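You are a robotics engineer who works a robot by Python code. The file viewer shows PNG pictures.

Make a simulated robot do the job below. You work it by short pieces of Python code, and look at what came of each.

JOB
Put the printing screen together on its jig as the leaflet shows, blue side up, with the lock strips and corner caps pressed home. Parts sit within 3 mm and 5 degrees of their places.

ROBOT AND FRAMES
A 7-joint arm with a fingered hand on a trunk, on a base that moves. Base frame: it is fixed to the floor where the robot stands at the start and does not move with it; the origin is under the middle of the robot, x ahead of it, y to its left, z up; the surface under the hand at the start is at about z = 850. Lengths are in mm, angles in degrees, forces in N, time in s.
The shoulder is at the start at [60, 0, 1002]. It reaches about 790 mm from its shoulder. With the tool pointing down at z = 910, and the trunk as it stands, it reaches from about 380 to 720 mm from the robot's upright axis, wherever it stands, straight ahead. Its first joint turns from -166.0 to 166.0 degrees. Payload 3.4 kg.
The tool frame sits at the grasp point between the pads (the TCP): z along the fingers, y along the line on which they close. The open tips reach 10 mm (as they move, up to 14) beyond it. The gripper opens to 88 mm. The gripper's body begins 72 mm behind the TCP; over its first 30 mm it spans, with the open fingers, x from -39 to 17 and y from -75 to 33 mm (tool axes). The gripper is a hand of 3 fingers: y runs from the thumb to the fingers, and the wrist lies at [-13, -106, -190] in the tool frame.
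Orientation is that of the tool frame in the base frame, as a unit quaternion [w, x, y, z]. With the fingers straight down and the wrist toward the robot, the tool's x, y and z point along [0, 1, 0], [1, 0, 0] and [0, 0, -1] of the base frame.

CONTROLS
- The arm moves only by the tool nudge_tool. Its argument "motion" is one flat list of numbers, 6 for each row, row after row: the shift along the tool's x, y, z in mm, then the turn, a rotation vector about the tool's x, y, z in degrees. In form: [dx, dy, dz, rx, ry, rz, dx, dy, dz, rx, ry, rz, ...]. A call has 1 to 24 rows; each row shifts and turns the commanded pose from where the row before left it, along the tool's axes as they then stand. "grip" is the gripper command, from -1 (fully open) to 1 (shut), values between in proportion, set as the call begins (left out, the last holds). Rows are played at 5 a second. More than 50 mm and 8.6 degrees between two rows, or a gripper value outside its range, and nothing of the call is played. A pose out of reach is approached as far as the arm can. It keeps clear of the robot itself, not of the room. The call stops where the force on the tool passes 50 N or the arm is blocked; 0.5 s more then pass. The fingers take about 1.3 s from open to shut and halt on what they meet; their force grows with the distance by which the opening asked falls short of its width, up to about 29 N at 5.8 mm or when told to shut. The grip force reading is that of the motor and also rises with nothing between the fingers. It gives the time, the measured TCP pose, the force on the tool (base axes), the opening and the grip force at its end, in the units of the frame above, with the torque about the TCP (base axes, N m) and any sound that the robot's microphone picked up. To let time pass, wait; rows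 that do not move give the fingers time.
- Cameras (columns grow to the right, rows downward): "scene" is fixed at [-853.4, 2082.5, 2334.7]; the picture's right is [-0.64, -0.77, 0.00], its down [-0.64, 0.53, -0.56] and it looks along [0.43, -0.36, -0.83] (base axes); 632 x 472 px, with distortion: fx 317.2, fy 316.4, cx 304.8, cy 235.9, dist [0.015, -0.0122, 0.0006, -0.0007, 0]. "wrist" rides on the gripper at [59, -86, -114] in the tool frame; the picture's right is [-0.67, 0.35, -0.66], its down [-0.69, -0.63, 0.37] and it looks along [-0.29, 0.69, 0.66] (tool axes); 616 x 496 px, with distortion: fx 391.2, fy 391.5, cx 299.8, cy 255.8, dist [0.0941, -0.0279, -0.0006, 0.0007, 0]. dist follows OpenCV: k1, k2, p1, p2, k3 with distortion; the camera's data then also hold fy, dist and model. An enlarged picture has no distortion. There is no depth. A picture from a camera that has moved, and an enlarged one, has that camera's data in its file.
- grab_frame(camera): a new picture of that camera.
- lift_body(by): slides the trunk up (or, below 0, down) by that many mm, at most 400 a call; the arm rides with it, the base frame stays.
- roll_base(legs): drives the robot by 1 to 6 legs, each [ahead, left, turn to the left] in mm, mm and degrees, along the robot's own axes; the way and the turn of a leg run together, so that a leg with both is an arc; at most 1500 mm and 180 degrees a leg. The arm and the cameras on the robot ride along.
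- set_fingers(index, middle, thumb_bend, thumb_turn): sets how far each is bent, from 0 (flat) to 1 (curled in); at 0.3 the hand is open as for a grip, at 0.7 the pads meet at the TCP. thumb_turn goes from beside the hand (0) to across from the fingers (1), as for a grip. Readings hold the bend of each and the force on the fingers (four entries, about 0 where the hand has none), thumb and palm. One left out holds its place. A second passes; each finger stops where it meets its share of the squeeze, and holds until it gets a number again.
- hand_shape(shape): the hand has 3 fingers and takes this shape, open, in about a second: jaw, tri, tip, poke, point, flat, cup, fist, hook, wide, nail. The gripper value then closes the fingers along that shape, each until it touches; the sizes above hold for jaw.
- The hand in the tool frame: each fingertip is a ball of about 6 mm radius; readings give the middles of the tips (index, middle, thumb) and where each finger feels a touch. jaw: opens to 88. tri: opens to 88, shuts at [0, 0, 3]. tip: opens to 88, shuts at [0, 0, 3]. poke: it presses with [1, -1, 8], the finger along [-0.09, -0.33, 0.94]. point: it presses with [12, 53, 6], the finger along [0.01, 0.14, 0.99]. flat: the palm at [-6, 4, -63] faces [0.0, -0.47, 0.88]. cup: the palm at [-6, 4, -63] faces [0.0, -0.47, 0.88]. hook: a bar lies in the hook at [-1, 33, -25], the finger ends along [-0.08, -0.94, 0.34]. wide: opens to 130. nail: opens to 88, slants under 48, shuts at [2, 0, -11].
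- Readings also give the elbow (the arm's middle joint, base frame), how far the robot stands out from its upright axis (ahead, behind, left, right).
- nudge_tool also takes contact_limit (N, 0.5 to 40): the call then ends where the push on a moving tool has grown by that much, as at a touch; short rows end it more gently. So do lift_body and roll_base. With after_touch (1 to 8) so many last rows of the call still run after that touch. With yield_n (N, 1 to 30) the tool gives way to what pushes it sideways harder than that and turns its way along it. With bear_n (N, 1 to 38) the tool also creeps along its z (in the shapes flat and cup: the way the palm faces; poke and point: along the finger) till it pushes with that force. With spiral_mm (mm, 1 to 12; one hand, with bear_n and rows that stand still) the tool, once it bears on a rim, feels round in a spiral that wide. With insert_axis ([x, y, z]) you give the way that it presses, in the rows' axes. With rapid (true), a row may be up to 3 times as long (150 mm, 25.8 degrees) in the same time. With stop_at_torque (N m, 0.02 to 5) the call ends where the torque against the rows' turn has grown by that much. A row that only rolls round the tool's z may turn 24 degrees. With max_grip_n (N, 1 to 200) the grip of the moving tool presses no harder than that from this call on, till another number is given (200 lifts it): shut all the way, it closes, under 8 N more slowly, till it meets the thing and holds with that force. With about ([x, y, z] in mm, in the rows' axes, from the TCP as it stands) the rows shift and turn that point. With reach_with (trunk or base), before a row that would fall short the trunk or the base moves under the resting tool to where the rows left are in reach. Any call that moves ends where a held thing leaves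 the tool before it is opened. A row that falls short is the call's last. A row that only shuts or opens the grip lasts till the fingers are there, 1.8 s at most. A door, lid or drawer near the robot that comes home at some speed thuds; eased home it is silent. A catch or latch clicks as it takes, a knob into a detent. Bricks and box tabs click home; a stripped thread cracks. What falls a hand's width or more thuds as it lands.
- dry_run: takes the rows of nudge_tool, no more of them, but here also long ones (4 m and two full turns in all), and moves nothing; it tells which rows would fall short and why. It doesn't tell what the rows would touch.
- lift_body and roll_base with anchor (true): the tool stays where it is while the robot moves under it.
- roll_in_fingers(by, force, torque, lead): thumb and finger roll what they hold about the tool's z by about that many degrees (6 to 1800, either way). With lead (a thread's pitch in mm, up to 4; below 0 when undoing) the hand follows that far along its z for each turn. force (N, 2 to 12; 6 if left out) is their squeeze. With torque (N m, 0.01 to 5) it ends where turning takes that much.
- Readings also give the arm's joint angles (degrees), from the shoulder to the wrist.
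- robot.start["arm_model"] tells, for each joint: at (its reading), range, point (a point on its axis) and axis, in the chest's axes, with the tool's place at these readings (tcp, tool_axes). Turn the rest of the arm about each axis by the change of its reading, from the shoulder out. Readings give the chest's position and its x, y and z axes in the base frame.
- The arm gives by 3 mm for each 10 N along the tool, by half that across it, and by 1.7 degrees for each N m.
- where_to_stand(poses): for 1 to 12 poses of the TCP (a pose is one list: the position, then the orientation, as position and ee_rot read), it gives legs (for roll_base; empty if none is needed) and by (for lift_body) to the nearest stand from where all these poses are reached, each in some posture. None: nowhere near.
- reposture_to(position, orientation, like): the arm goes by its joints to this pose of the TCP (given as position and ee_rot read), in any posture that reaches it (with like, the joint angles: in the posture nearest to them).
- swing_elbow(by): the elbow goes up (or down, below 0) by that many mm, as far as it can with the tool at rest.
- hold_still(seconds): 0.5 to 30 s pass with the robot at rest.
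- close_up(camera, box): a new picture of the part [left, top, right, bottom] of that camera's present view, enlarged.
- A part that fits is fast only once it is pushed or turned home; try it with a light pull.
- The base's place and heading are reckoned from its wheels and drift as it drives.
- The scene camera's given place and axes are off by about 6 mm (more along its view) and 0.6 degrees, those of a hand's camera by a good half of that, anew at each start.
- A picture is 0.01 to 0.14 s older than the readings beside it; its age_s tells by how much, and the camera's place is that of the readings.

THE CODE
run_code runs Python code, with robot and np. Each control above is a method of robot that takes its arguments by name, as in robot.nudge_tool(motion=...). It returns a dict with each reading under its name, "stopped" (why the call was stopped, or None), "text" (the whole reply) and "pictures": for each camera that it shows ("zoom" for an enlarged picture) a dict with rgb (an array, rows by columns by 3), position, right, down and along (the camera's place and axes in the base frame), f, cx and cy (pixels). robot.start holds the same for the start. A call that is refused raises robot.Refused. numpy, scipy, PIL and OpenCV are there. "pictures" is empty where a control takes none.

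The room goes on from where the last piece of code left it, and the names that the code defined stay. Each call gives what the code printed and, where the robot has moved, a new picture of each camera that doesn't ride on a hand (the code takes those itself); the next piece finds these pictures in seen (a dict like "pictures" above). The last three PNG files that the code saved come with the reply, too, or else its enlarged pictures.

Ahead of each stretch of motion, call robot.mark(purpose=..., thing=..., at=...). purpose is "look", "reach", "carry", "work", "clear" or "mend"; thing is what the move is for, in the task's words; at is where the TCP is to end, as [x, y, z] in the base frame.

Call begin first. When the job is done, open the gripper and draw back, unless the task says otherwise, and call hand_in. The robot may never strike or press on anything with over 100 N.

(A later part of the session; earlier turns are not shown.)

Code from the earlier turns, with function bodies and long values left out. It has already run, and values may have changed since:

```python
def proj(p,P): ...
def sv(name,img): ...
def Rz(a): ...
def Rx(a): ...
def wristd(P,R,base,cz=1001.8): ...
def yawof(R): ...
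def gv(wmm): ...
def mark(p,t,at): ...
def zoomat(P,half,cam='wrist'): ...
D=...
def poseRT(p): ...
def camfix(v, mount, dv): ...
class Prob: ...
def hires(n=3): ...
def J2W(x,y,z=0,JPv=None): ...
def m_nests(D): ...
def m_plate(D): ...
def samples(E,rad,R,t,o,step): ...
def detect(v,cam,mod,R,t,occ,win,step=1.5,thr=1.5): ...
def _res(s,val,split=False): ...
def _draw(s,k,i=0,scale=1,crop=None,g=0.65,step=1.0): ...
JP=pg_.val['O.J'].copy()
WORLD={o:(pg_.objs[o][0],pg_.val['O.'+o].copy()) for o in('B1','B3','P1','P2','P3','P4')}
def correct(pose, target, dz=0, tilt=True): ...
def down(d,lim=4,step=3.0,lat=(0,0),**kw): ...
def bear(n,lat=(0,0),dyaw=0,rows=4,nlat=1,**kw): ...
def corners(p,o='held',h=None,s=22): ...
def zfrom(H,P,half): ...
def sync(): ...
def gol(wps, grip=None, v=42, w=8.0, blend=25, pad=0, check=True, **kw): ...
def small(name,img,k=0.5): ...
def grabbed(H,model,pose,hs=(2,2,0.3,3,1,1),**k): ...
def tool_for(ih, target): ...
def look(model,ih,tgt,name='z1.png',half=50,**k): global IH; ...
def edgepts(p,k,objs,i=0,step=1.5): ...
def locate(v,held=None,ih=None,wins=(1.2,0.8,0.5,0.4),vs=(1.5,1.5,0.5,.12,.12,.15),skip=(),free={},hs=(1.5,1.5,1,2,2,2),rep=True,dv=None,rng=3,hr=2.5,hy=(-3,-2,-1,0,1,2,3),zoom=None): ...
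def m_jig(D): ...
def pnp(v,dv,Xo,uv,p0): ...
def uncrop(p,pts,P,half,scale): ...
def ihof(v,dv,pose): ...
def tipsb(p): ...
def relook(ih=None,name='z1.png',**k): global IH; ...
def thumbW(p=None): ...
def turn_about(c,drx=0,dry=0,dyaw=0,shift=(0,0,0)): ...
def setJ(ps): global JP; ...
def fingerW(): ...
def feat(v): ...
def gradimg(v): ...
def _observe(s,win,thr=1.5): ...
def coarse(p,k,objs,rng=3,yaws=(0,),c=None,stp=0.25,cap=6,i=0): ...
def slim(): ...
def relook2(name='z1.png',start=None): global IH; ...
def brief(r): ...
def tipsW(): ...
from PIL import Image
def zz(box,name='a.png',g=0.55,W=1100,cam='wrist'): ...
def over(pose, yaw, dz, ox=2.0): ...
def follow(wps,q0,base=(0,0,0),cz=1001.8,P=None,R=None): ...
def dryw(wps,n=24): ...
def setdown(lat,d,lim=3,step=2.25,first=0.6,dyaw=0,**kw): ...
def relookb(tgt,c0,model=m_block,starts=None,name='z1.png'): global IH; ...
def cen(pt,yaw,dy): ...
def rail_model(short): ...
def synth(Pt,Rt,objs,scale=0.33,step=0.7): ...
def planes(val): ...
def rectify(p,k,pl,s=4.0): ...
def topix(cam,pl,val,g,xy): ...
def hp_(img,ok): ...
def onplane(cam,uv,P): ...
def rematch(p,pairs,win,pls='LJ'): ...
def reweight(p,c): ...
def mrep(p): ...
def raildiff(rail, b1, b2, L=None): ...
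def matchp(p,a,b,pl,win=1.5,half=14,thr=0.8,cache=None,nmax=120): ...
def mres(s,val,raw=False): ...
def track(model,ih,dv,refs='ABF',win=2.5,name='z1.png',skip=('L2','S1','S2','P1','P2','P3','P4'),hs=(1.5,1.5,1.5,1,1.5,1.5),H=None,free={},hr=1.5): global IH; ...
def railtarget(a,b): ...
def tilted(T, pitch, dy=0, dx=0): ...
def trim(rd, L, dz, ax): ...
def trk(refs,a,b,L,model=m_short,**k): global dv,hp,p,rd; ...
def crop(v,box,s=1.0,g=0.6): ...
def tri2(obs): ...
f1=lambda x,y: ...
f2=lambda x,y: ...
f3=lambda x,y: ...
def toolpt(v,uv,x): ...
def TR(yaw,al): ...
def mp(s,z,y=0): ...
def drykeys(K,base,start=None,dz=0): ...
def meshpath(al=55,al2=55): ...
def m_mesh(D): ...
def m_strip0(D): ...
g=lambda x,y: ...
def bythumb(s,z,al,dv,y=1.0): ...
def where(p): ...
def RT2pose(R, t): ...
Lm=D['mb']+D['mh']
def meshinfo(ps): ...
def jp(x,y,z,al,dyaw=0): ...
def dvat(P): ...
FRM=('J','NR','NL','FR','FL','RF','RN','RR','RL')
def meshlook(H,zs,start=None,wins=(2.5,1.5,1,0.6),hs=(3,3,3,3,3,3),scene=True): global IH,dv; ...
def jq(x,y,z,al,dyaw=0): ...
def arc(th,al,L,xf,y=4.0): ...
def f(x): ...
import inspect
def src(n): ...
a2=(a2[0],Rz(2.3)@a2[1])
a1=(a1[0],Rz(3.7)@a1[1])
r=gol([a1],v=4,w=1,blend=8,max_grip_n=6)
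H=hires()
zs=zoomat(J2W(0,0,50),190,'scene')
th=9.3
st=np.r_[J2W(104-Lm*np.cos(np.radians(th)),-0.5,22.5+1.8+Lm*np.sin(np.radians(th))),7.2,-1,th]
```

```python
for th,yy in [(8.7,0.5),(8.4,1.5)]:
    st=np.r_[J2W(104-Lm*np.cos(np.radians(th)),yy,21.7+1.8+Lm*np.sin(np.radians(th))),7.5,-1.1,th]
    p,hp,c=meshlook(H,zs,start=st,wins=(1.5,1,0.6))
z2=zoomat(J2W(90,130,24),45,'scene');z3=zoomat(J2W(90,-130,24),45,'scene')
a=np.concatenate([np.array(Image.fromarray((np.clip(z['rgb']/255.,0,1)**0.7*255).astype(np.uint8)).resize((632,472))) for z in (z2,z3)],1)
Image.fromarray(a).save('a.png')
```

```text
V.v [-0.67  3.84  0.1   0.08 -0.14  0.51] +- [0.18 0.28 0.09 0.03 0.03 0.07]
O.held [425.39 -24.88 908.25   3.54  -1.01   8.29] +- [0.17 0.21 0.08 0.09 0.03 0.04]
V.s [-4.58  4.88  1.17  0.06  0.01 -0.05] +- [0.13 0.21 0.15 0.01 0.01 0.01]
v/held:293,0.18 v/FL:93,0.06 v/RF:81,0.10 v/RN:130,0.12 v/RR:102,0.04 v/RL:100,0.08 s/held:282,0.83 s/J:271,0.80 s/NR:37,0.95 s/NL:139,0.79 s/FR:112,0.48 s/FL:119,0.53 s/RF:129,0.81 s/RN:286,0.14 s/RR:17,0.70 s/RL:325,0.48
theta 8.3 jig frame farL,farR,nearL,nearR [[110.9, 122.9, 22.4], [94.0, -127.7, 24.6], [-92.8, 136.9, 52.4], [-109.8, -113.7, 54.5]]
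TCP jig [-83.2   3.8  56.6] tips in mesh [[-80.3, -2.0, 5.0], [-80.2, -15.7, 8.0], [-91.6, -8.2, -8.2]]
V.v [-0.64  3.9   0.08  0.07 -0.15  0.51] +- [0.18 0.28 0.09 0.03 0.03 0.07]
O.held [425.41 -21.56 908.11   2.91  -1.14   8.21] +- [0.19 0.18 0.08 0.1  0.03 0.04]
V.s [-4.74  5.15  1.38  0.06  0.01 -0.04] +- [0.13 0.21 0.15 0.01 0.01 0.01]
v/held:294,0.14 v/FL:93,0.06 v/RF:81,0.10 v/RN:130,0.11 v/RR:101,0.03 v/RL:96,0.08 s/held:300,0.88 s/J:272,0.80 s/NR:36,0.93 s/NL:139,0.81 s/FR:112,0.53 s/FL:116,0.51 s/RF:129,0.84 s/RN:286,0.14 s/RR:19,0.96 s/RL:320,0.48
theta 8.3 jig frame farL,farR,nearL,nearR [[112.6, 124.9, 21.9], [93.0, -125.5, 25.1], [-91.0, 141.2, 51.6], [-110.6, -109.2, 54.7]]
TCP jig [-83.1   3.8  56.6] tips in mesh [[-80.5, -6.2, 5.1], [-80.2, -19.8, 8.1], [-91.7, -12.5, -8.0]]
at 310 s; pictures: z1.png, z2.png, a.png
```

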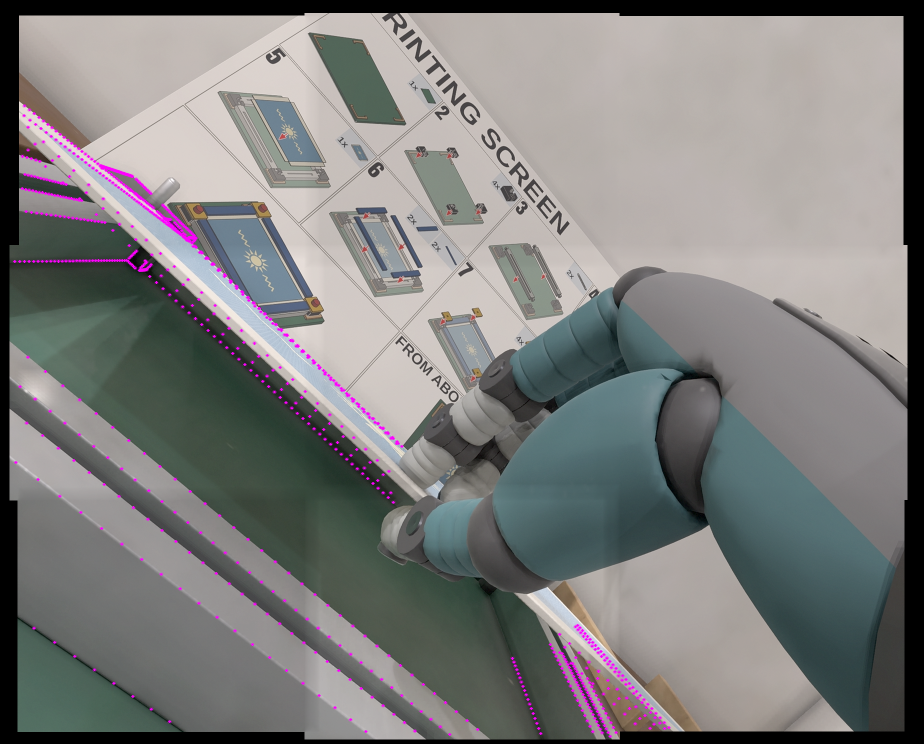

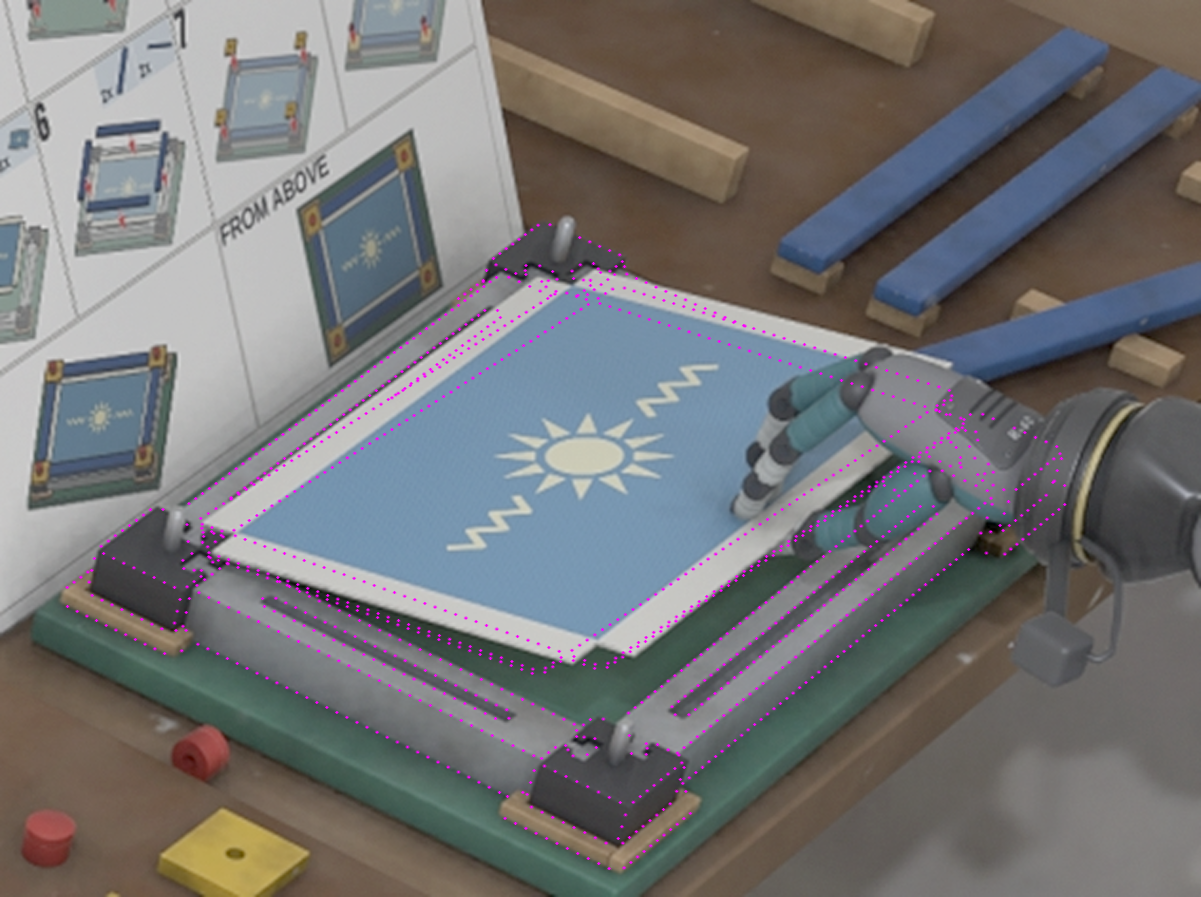

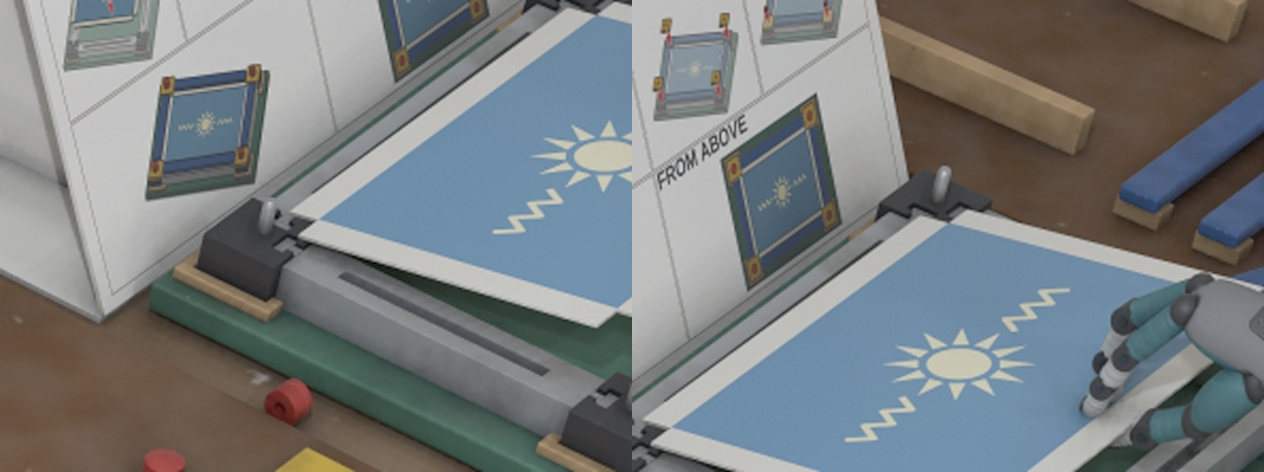

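```python
def meshscene(zs,st,sig=(3,3,0.3,2,0.2,0.2),wins=(2.5,1.5,1.0),name='z2.png'):
    u=Prob();u.view('s',zs,(5,5,5,.01,.01,.01))
    for k in FRM:u.obj(k,*WORLD[k],sig=0)
    u.obj('held',m_mesh,st,sig=0);u.objs['held']=(lambda D_:(np.zeros((0,4,3)),)+m_mesh(D_)[1:],None,None)
    u.solve((5,3,2,1))
    p=Prob();p.view('s',zs,(0.1,0.1,0.1,.01,.01,.01));p.val['V.s']=u.val['V.s'].copy();p.pri['V.s']=u.val['V.s'].copy()
    p.obj('held',m_mesh,st,sig=sig)
    for k in FRM:p.obj(k,*WORLD[k],sig=0)
    p.solve(wins);p.report(('V.','O.held'));c=meshinfo(p.val['O.held']);sv(name,p.draw('s',scale=1.9,step=5));return p,p.val['O.held'].copy(),c
th=8.5
st=np.r_[J2W(104-Lm*np.cos(np.radians(th)),0.5,22.6+1.8+Lm*np.sin(np.radians(th))),7.4,-0.4,th]
p,hp,c=meshscene(zs,st)
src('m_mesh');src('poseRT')
```

```text
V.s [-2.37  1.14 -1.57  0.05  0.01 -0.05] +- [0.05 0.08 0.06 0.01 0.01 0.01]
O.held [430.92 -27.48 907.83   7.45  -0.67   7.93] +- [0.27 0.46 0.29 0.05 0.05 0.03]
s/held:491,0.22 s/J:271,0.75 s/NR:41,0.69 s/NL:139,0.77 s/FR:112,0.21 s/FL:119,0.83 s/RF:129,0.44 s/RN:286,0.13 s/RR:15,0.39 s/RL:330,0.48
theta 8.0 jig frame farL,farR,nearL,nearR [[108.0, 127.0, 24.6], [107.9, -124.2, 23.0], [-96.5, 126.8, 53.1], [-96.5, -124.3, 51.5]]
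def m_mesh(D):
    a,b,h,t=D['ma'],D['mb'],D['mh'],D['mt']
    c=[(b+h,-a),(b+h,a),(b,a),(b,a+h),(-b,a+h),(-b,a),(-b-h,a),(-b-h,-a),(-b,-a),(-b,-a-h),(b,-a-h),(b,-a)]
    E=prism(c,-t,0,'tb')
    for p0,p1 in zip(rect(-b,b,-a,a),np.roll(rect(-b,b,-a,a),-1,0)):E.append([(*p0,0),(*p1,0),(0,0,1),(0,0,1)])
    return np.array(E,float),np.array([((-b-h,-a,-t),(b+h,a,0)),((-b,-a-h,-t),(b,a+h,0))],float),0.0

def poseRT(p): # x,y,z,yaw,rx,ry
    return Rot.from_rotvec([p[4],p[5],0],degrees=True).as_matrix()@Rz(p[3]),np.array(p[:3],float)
at 310 s; pictures: z2.png
```

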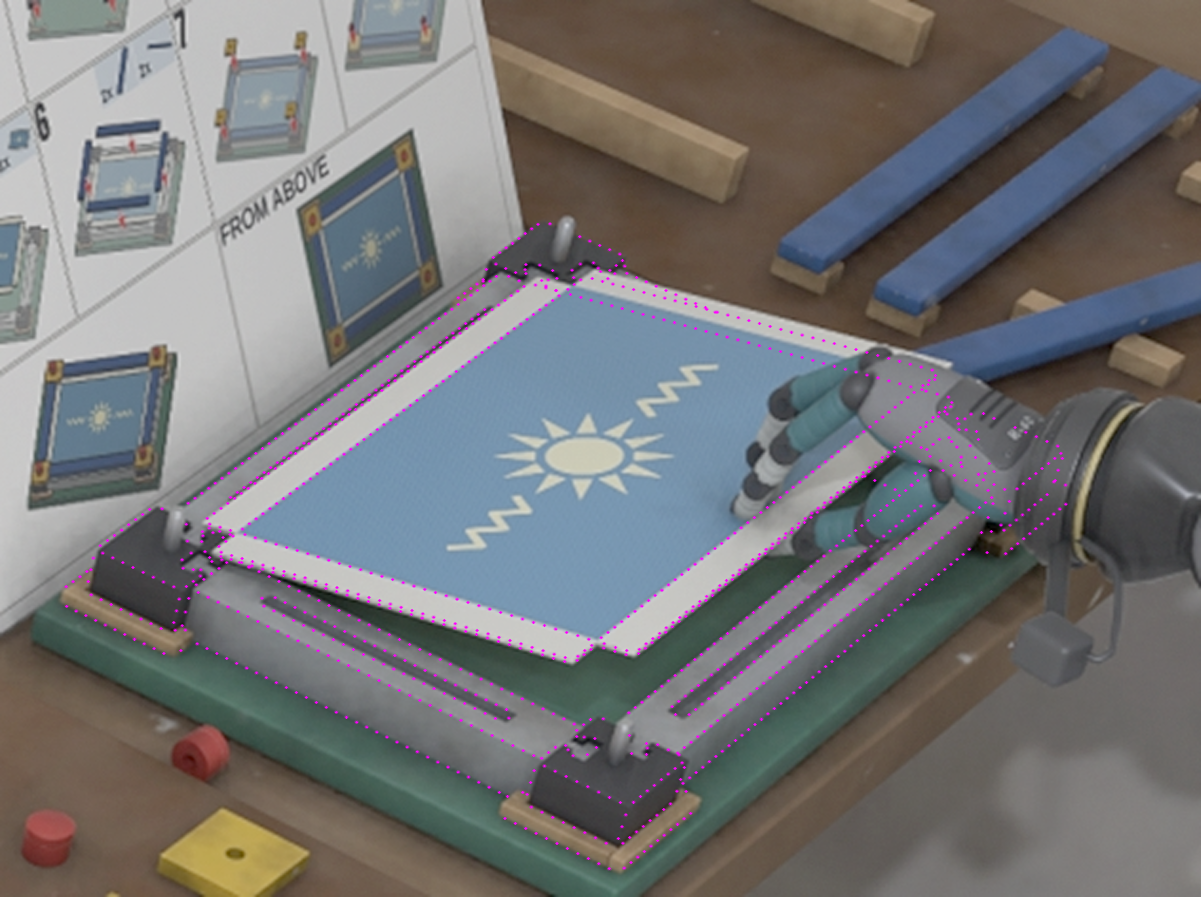

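```python
from scipy.optimize import least_squares
a,b,h=D['ma'],D['mb'],D['mh']
pts=[((-b,a),(597,637)),((-b-h,a),(636,654)),((-b,a+h),(574,660)),((b,a),(240,535)),((b+h,a),(202,524)),((b,a+h),(213,551)),((b,-a),(571,286)),((b+h,-a),(541,277)),((b,-a-h),(594,268)),((-b,-a-h),(950,362))]
cs=camfix(zs,np.zeros(6),p.val['V.s']) if False else None
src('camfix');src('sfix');print(zs['rgb'].shape)
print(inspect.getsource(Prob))
```

```text
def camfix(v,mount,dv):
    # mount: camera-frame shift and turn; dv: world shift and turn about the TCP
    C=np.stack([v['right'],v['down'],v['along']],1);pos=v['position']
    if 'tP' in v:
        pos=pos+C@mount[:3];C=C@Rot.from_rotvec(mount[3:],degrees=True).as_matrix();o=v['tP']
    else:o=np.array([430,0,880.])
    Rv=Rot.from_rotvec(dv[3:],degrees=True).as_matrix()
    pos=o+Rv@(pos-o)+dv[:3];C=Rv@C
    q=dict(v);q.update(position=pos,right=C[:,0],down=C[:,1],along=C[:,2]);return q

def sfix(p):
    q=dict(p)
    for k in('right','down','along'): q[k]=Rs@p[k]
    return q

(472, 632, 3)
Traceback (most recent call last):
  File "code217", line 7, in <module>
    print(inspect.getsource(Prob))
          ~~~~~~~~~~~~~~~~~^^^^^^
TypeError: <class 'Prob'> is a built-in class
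at 310 s; pictures: none, as the robot has not moved
```

```python
cs=camfix(zs,np.zeros(6),p.val['V.s'])
def res(x):
    R,t=poseRT(x);P=np.array([[q[0][0],q[0][1],0] for q in pts])@R.T+t
    uv=proj(cs,P);e=(uv+0.5)*1.9-0.5-np.array([q[1] for q in pts])
    Rj_,tj=poseRT(JP)
    c=(np.array([[Lm,a,-D['mt']],[Lm,-a,-D['mt']],[-Lm,0,-D['mt']]])@R.T+t-tj)@Rj_
    return np.r_[e.ravel(),(c[:2,2]-22.5)/0.7,(c[2,2]-53.5)/0.7]
s=least_squares(res,st);print(s.x,res(s.x).round(1));meshinfo(s.x)
p,hp,c=meshscene(zs,s.x,sig=(3,3,0.3,2,0.2,0.2),wins=(1.5,1.0))
```

```text
[430.9  -30.66 908.16   6.85  -1.75   8.49] [-0.5  3.1 -1.7 -2.6 -1.5 -0.9  0.3 -1.   3.3 -0.4  3.1  1.   1.5  0.1 -3.3 -0.1  0.7  1.5 -1.6 -0.  -1.7  2.8  0.5]
theta 8.6 jig frame farL,farR,nearL,nearR [[108.5, 122.6, 21.3], [106.1, -128.6, 24.5], [-95.6, 124.9, 52.3], [-97.9, -126.3, 55.5]]
V.s [-2.43  1.25 -1.49  0.05  0.01 -0.05] +- [0.05 0.08 0.06 0.01 0.01 0.01]
O.held [430.94 -30.5  908.44   6.89  -1.74   8.14] +- [0.27 0.44 0.29 0.04 0.02 0.03]
s/held:602,0.31 s/J:271,0.75 s/NR:41,0.69 s/NL:139,0.77 s/FR:107,0.21 s/FL:120,0.79 s/RF:128,0.45 s/RN:286,0.13 s/RR:10,0.20 s/RL:330,0.48
theta 8.3 jig frame farL,farR,nearL,nearR [[108.6, 122.8, 22.2], [106.4, -128.4, 25.4], [-95.7, 124.9, 51.9], [-97.9, -126.2, 55.2]]
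at 310 s; pictures: z2.png
```

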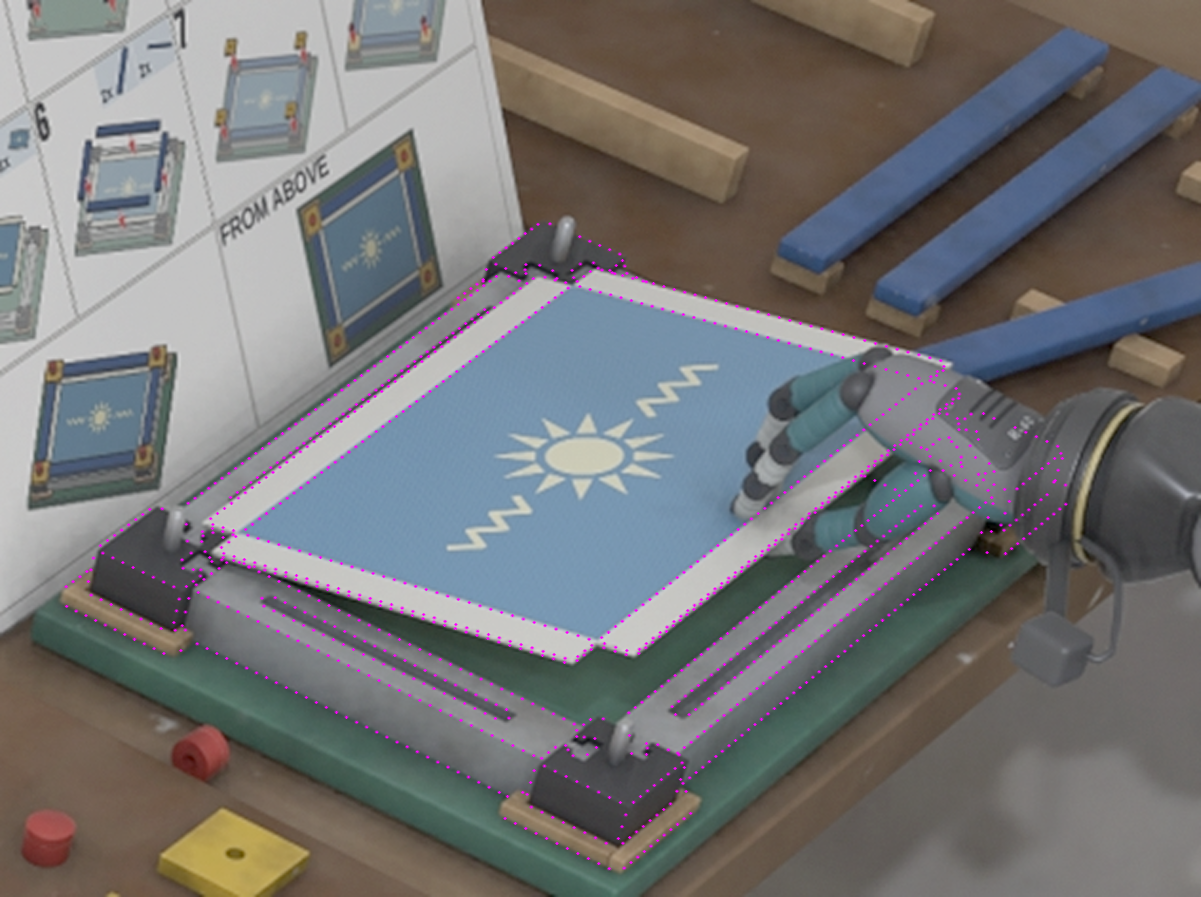

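```python
Pc,Rc=sync();print(Pc,yawof(Rc))
Rjg=Rz(JP[3]-0.5)
P1=Pc+Rjg@np.array([-3.2,1.6,-3]);P2=Pc+Rjg@np.array([-4.3,1.6,-9]);R1=Rz(1.2)@Rc
mark('carry','mesh',P2)
r=gol([(P1,R1),(P2,R1)],v=3.5,w=1,blend=2)
print(r['fingertips'],r['finger forces'])
H=hires();zs=zoomat(J2W(0,0,50),190,'scene')
th=5.8
st=np.r_[J2W(104.5-Lm*np.cos(np.radians(th)),0,22.6+1.8+Lm*np.sin(np.radians(th))),7.2,-1.0,th]
p,hp,c=meshscene(zs,st,sig=(3,3,0.5,2,0.4,0.4),wins=(3.5,2.5,1.5,1.0))
Image.fromarray((np.clip(H['rgb']/255.,0,1)**0.6*255).astype(np.uint8)).resize((1100,int(1100*H['rgb'].shape[0]/H['rgb'].shape[1]))).save('a.png')
```

```text
[344.09 -40.35 924.6 ] 8.567320970741768
t 310.9 P [339.9, -40.6, 917.2] yaw 9.82 tilt [  6.86 -40.19] F [0.4, -0.3, 1.4] T [0.01, -0.33, -0.05] w 3.9 gf 6.3 stop: None
   | touch: [[5.7, 3.9, 6.8], [-12.5, 3.7, 8.2], [0.1, -13.1, -8.0]]
   | joints allow a turn about the tool's z of: [140.0, -340.0]
   aim [339.63 -39.28 915.6 ] rows 5 joints [109.5, -5.8, 124.4, 145.1, 4.0, -45.9, 2.7]
[[4.9, 6.2, 4.0], [-9.2, 7.1, 1.6], [-0.4, -13.9, 3.4]] [6.8, 7.6, 0.0, 0.0, 11.5, 0.0]
V.s [-1.82  0.41 -2.08  0.05  0.01 -0.04] +- [0.05 0.08 0.05 0.01 0.01 0.01]
O.held [428.13 -27.92 903.38   6.59  -0.79   5.4 ] +- [0.41 0.66 0.45 0.04 0.03 0.03]
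s/held:619,0.34 s/J:257,0.83 s/NR:71,1.04 s/NL:140,0.64 s/FR:115,0.23 s/FL:124,0.69 s/RF:132,0.20 s/RN:252,0.20 s/RR:39,0.34 s/RL:324,0.49
theta 5.5 jig frame farL,farR,nearL,nearR [[107.5, 125.3, 23.4], [103.9, -125.9, 24.1], [-97.9, 128.3, 43.0], [-101.6, -122.8, 43.8]]
at 311 s; pictures: scene, z2.png, a.png
```

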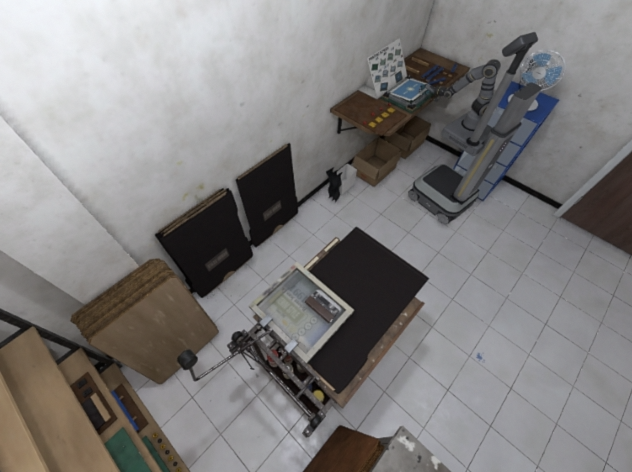

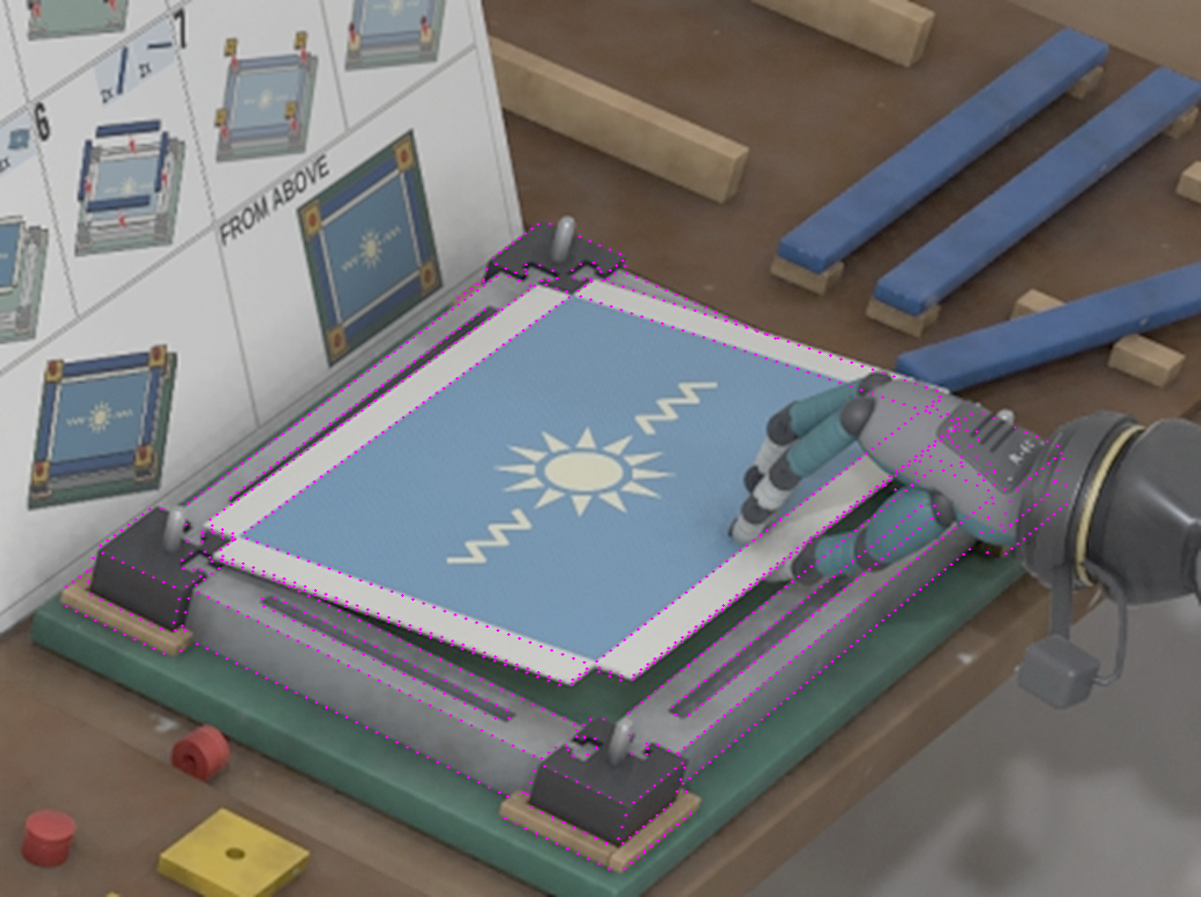

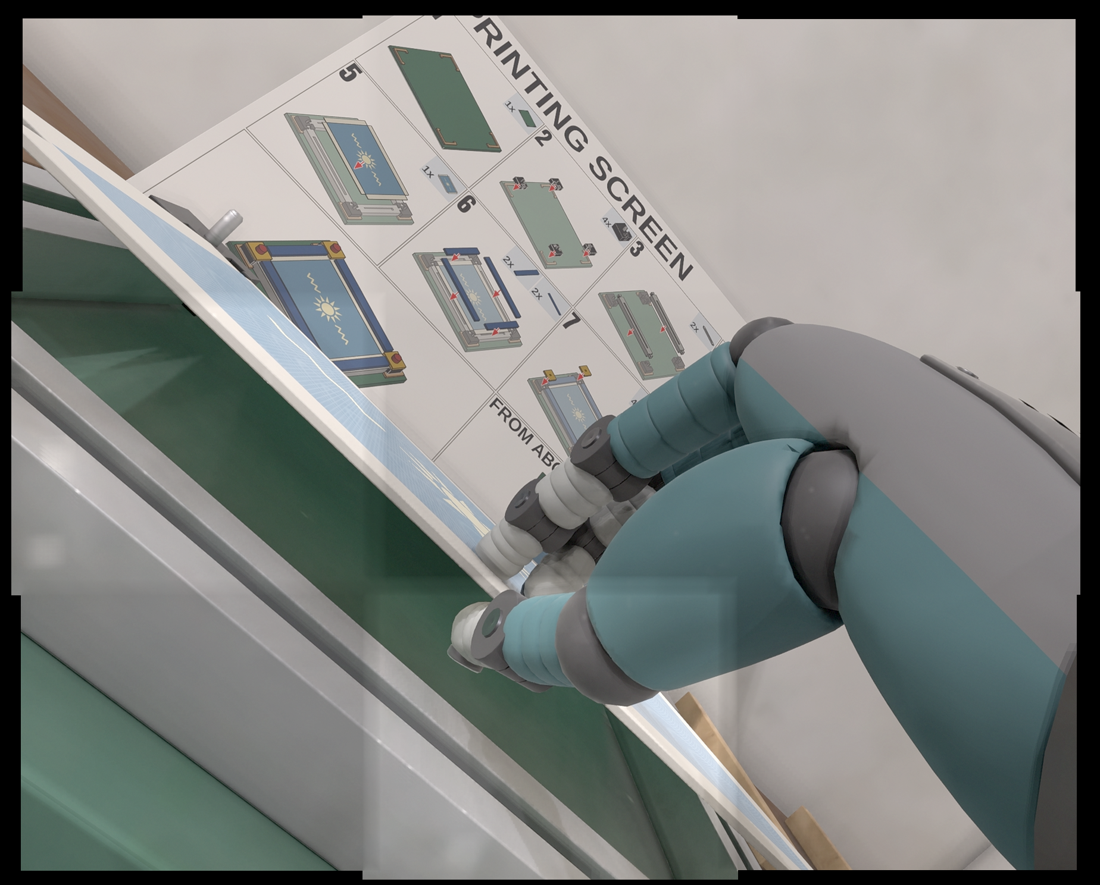

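```python
zs2=[zoomat(J2W(0,0,50),190,'scene') for _ in range(4)]
zs=dict(zs2[0]);zs['rgb']=np.mean([z['rgb'] for z in zs2],0).astype(np.uint8)
for dy in (0,2.5):
    st=hp.copy();st[:3]+=Rz(JP[3])@np.array([0,dy,-1.0])
    p,hp2,c=meshscene(zs,st,sig=(3,3,0.3,2,0.4,0.4),wins=(2.5,1.5,1.0))
im=(np.clip(zs['rgb']/255.,0,1)**0.7*255).astype(np.uint8)
cs=camfix(zs,np.zeros(6),p.val['V.s'])
o=[]
for P in [J2W(95,135,24),J2W(95,-135,24)]:
    u,v=proj(cs,P)[0];o.append(np.array(Image.fromarray(im).crop((int(u-50),int(v-40),int(u+50),int(v+40))).resize((600,480),Image.BICUBIC)))
Image.fromarray(np.concatenate(o,1)).save('a.png')
```

```text
V.s [-1.71  0.22 -2.2   0.05  0.   -0.04] +- [0.05 0.08 0.05 0.01 0.01 0.01]
O.held [428.81 -28.88 902.57   6.6   -0.75   5.37] +- [0.26 0.43 0.29 0.04 0.03 0.03]
s/held:623,0.31 s/J:258,0.80 s/NR:70,1.00 s/NL:140,0.64 s/FR:115,0.23 s/FL:123,0.74 s/RF:132,0.20 s/RN:251,0.20 s/RR:40,0.33 s/RL:324,0.50
theta 5.4 jig frame farL,farR,nearL,nearR [[108.1, 124.3, 22.7], [104.4, -126.9, 23.3], [-97.4, 127.3, 42.2], [-101.0, -123.9, 42.8]]
V.s [-1.67  0.15 -2.25  0.05  0.   -0.04] +- [0.05 0.08 0.05 0.01 0.01 0.01]
O.held [428.78 -28.76 902.59   6.6   -0.76   5.36] +- [0.26 0.43 0.29 0.04 0.03 0.03]
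s/held:618,0.30 s/J:258,0.80 s/NR:70,1.00 s/NL:140,0.64 s/FR:115,0.23 s/FL:124,0.72 s/RF:132,0.21 s/RN:251,0.20 s/RR:41,0.33 s/RL:323,0.50
theta 5.4 jig frame farL,farR,nearL,nearR [[108.1, 124.4, 22.8], [104.4, -126.8, 23.4], [-97.4, 127.4, 42.2], [-101.0, -123.8, 42.8]]
at 311 s; pictures: z2.png, a.png
```

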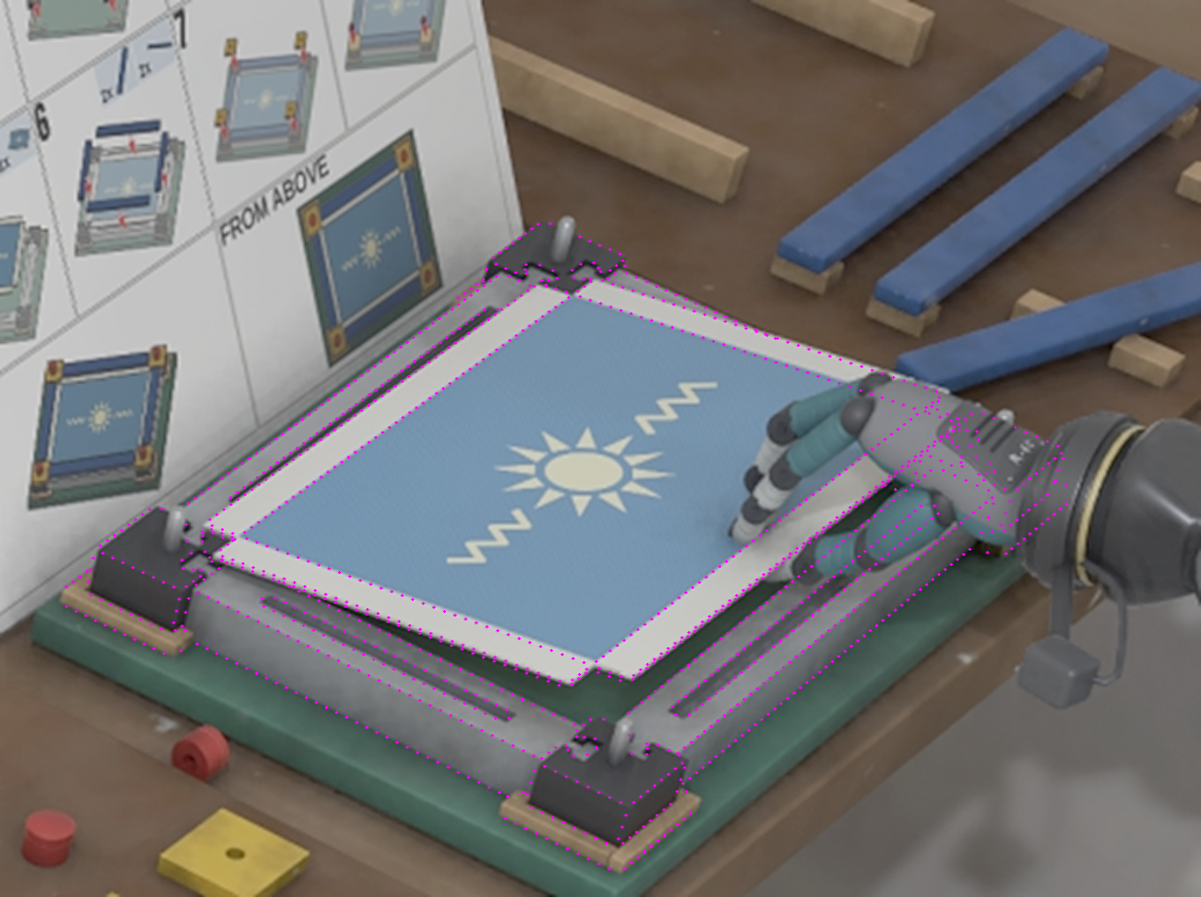

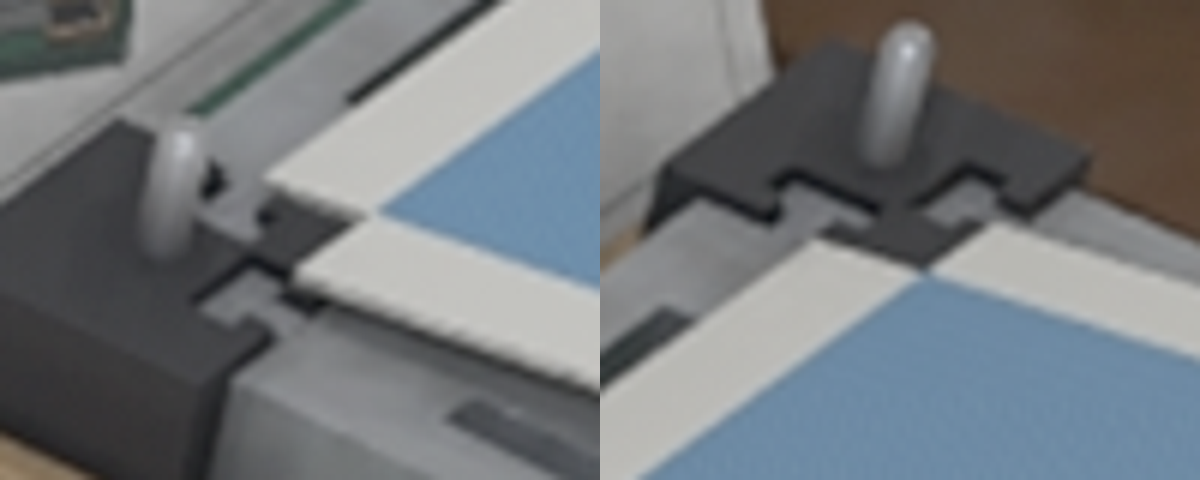

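```python
Pc,Rc=sync();print(Pc,yawof(Rc))
P2=Pc+Rjg@np.array([-3.0,-1.4,-0.8])
mark('carry','mesh',P2)
r=gol([(P2,Rz(0.4)@Rc)],v=2,w=1,blend=2)
print(r['fingertips'],r['finger forces'])
def szoom(P=None,half=190,n=3):
    P=J2W(0,0,50) if P is None else P
    zs2=[zoomat(P,half,'scene') for _ in range(n)]
    zs=dict(zs2[0]);zs['rgb']=np.mean([z['rgb'] for z in zs2],0).astype(np.uint8);return zs
def cornerpics(zs,p,Ps,name='a.png'):
    im=(np.clip(zs['rgb']/255.,0,1)**0.7*255).astype(np.uint8);cs=camfix(zs,np.zeros(6),p.val['V.s']);o=[]
    for P in Ps:
        u,v=proj(cs,P)[0];o.append(np.array(Image.fromarray(im).crop((int(u-50),int(v-40),int(u+50),int(v+40))).resize((600,480),Image.BICUBIC)))
    if len(o)==4:o=np.concatenate([np.concatenate(o[:2],1),np.concatenate(o[2:],1)],0)
    else:o=np.concatenate(o,1)
    Image.fromarray(o).save(name)
zs=szoom()
st=hp2.copy();st[:3]+=Rz(JP[3])@np.array([-2.5,-0.5,-0.8]);st[3]+=0.3
p,hp,c=meshscene(zs,st,sig=(3,3,0.3,2,0.4,0.4),wins=(3.5,2.5,1.5,1.0))
cornerpics(zs,p,[J2W(95,135,24),J2W(95,-135,24)])
```

```text
[339.96 -40.1  915.08] 9.776002765636692
t 311.9 P [336.9, -41.5, 916.6] yaw 10.37 tilt [  7.13 -40.06] F [0.6, -0.1, 1.6] T [0.01, -0.35, -0.06] w 3.8 gf 5.7 stop: None
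   | touch: [[5.5, 3.3, 7.4], [-12.8, 4.6, 8.2], [-0.2, -13.4, -7.4]]
   | joints allow a turn about the tool's z of: [140.0, -340.0]
   aim [337.15 -41.85 914.28] rows 2 joints [109.5, -5.4, 124.0, 145.7, 3.1, -46.2, 2.8]
[[4.9, 6.2, 4.0], [-9.1, 7.1, 1.8], [-0.4, -13.9, 3.4]] [6.3, 8.5, 0.0, 0.0, 11.5, 0.0]
V.s [-1.51 -0.16 -2.48  0.04  0.01 -0.04] +- [0.05 0.08 0.05 0.01 0.01 0.01]
O.held [426.6  -29.26 901.99   7.1   -0.73   5.  ] +- [0.26 0.43 0.29 0.04 0.03 0.03]
s/held:630,0.30 s/J:252,0.77 s/NR:68,0.87 s/NL:140,0.65 s/FR:128,0.26 s/FL:128,0.56 s/RF:135,0.25 s/RN:255,0.20 s/RR:41,0.31 s/RL:320,0.50
theta 5.1 jig frame farL,farR,nearL,nearR [[104.8, 125.1, 22.9], [103.4, -126.1, 23.3], [-100.8, 126.3, 41.1], [-102.2, -124.9, 41.5]]
at 312 s; pictures: scene, z2.png, a.png
```

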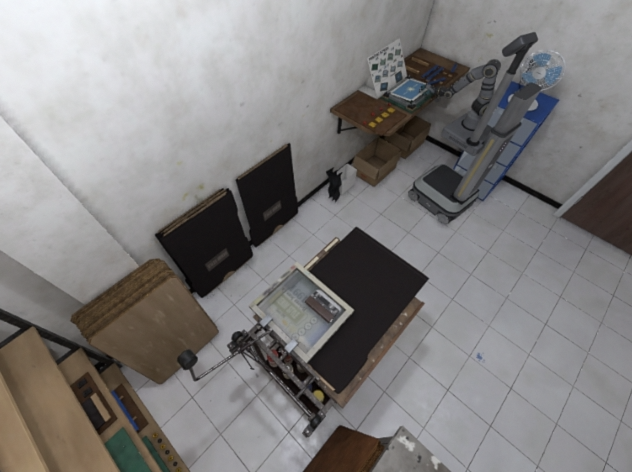

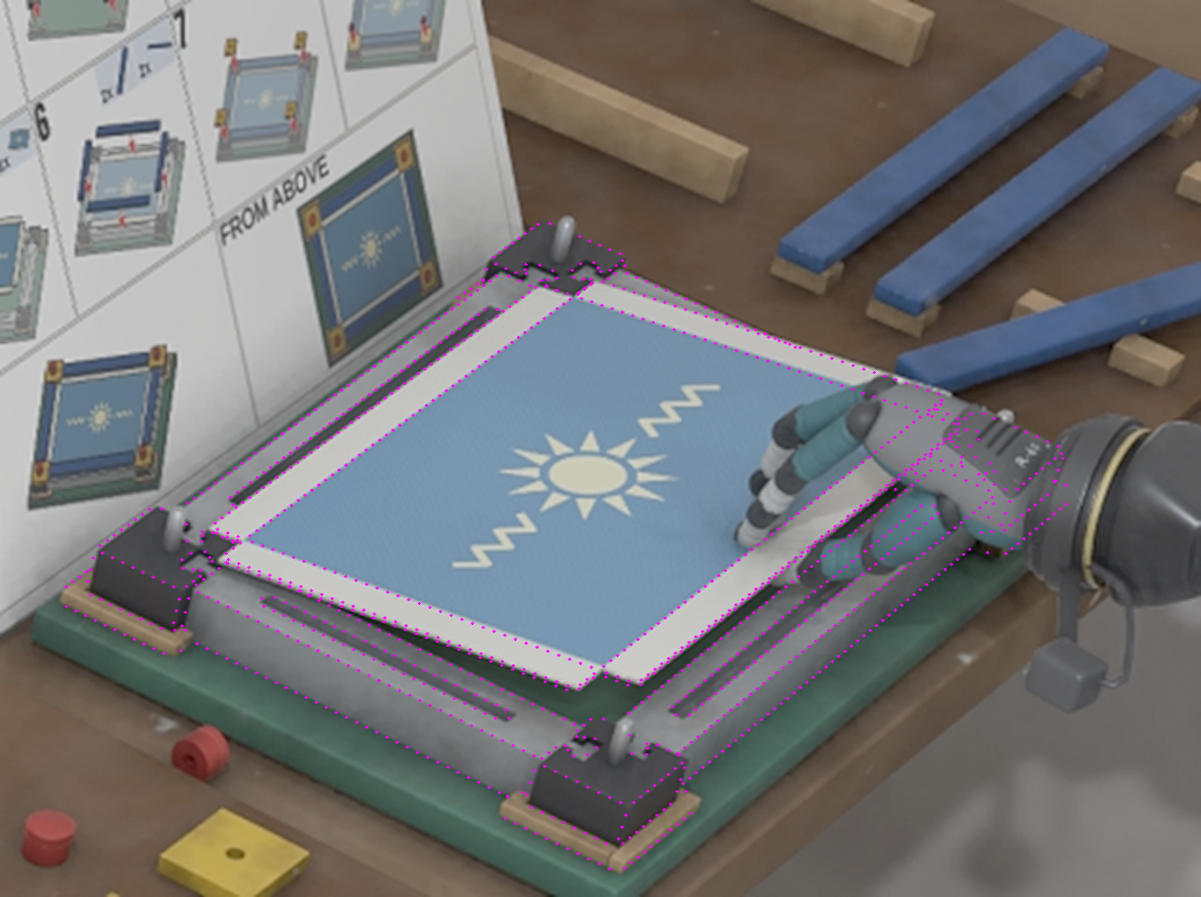

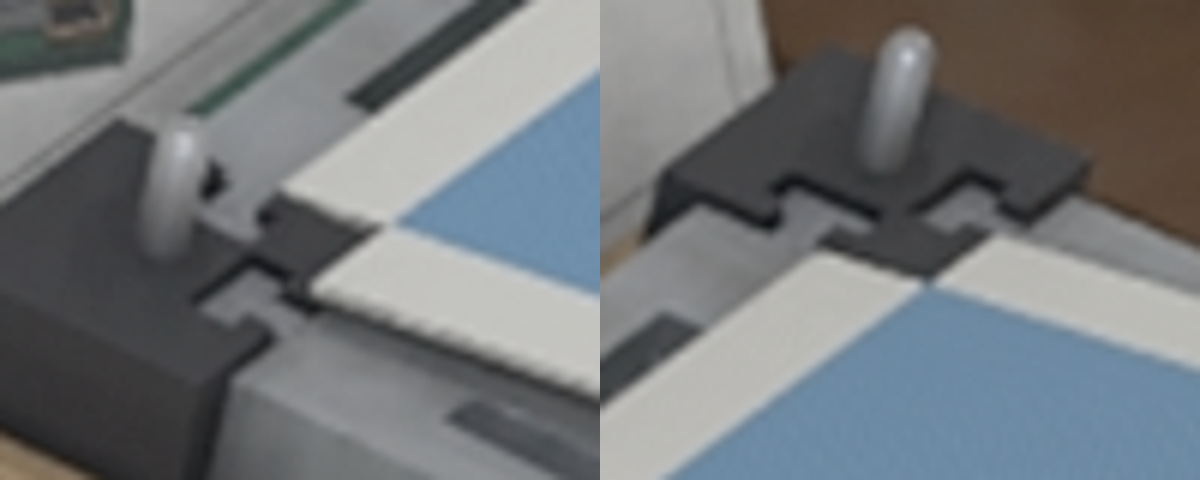

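```python
Pc,Rc=sync();c0=np.array([0,-21,3.]);T0=Pc+Rc@c0
def pv(d,da):
    R=Rc@Rx(da);return (T0+Rjg@np.array(d,float)-R@c0,R)
W=[pv((0,0,1.0),6),pv((-4,0,1.0),12),pv((-12,0,1.5),15),pv((-16,0,14),20),pv((-14,0,40),26)]
for w_ in W:print(w_[0].round(1),wristd(w_[0],w_[1],(-147,-146,-1.5),981))
print(dryw(W))
mark('clear','mesh',W[-1][0])
r=gol(W,grip=gv(30),v=9,w=4,blend=3,max_grip_n=15)
print(r['fingertips'],r['finger forces'],r['text'][-200:])
H=hires();zs=szoom()
st=np.r_[J2W(0,0,23.5),7.4,0,0]
p,hp,c=meshscene(zs,st,sig=(3,3,0.3,2,0.4,0.4),wins=(3.5,2.5,1.5,1.0))
Image.fromarray((np.clip(H['rgb']/255.,0,1)**0.6*255).astype(np.uint8)).resize((1100,int(1100*H['rgb'].shape[0]/H['rgb'].shape[1]))).save('b.png')
cornerpics(zs,p,[J2W(95,135,24),J2W(95,-135,24),J2W(-95,135,24),J2W(-95,-135,24)])
```

```text
[338.5 -41.9 913.9] 244.75668922175785
[335.9 -42.1 912.2] 256.0088073860278
[328.6 -43.  911.8] 256.89056731942946
[325.6 -43.3 922.7] 271.99116133956426
[328.5 -42.9 946.7] 303.7616885190721
every row is in reach
t 315.0 P [329.2, -43.5, 946.9] yaw 10.06 tilt [  2.55 -14.14] F [0.1, 0.6, -0.3] T [-0.04, 0.0, 0.02] w 30.4 gf 0.1 stop: None
   | joints allow a turn about the tool's z of: [0.0, 0.0]
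   aim [328.49 -42.86 946.71] rows 9 joints [-21.4, -7.0, -6.9, 129.4, -26.2, 6.9, 27.5]
[[5.0, 21.4, 3.0], [-8.1, 20.8, 4.1], [0.1, -22.9, 2.0]] [0.0, 0.0, 0.1, 0.0, 0.0, 0.1] ding: [-147.0, -146.1, -1.5]
stands out: [524.0, 274.0, 258.0, 259.0]
chest position: [-153.1, -144.1, 979.4]
chest axes: [[0.9997, -0.0225, 0.0005], [0.0225, 0.9997, -0.0006], [-0.0005, 0.0006, 1.0]]
V.s [-2.21  0.84 -1.75  0.04  0.02 -0.05] +- [0.05 0.08 0.05 0.01 0.01 0.01]
O.held [429.31 -30.97 891.81   6.85   0.29  -0.44] +- [0.27 0.43 0.29 0.04 0.02 0.03]
s/held:637,0.30 s/J:313,0.73 s/NR:130,0.44 s/NL:139,0.69 s/FR:133,0.19 s/FL:120,0.56 s/RF:132,0.21 s/RN:270,0.16 s/RR:137,0.19 s/RL:272,0.59
theta -0.5 jig frame farL,farR,nearL,nearR [[108.4, 122.6, 23.4], [105.8, -128.6, 22.3], [-98.0, 124.7, 21.7], [-100.6, -126.5, 20.6]]
at 315 s; pictures: scene, z2.png, b.png, a.png
```

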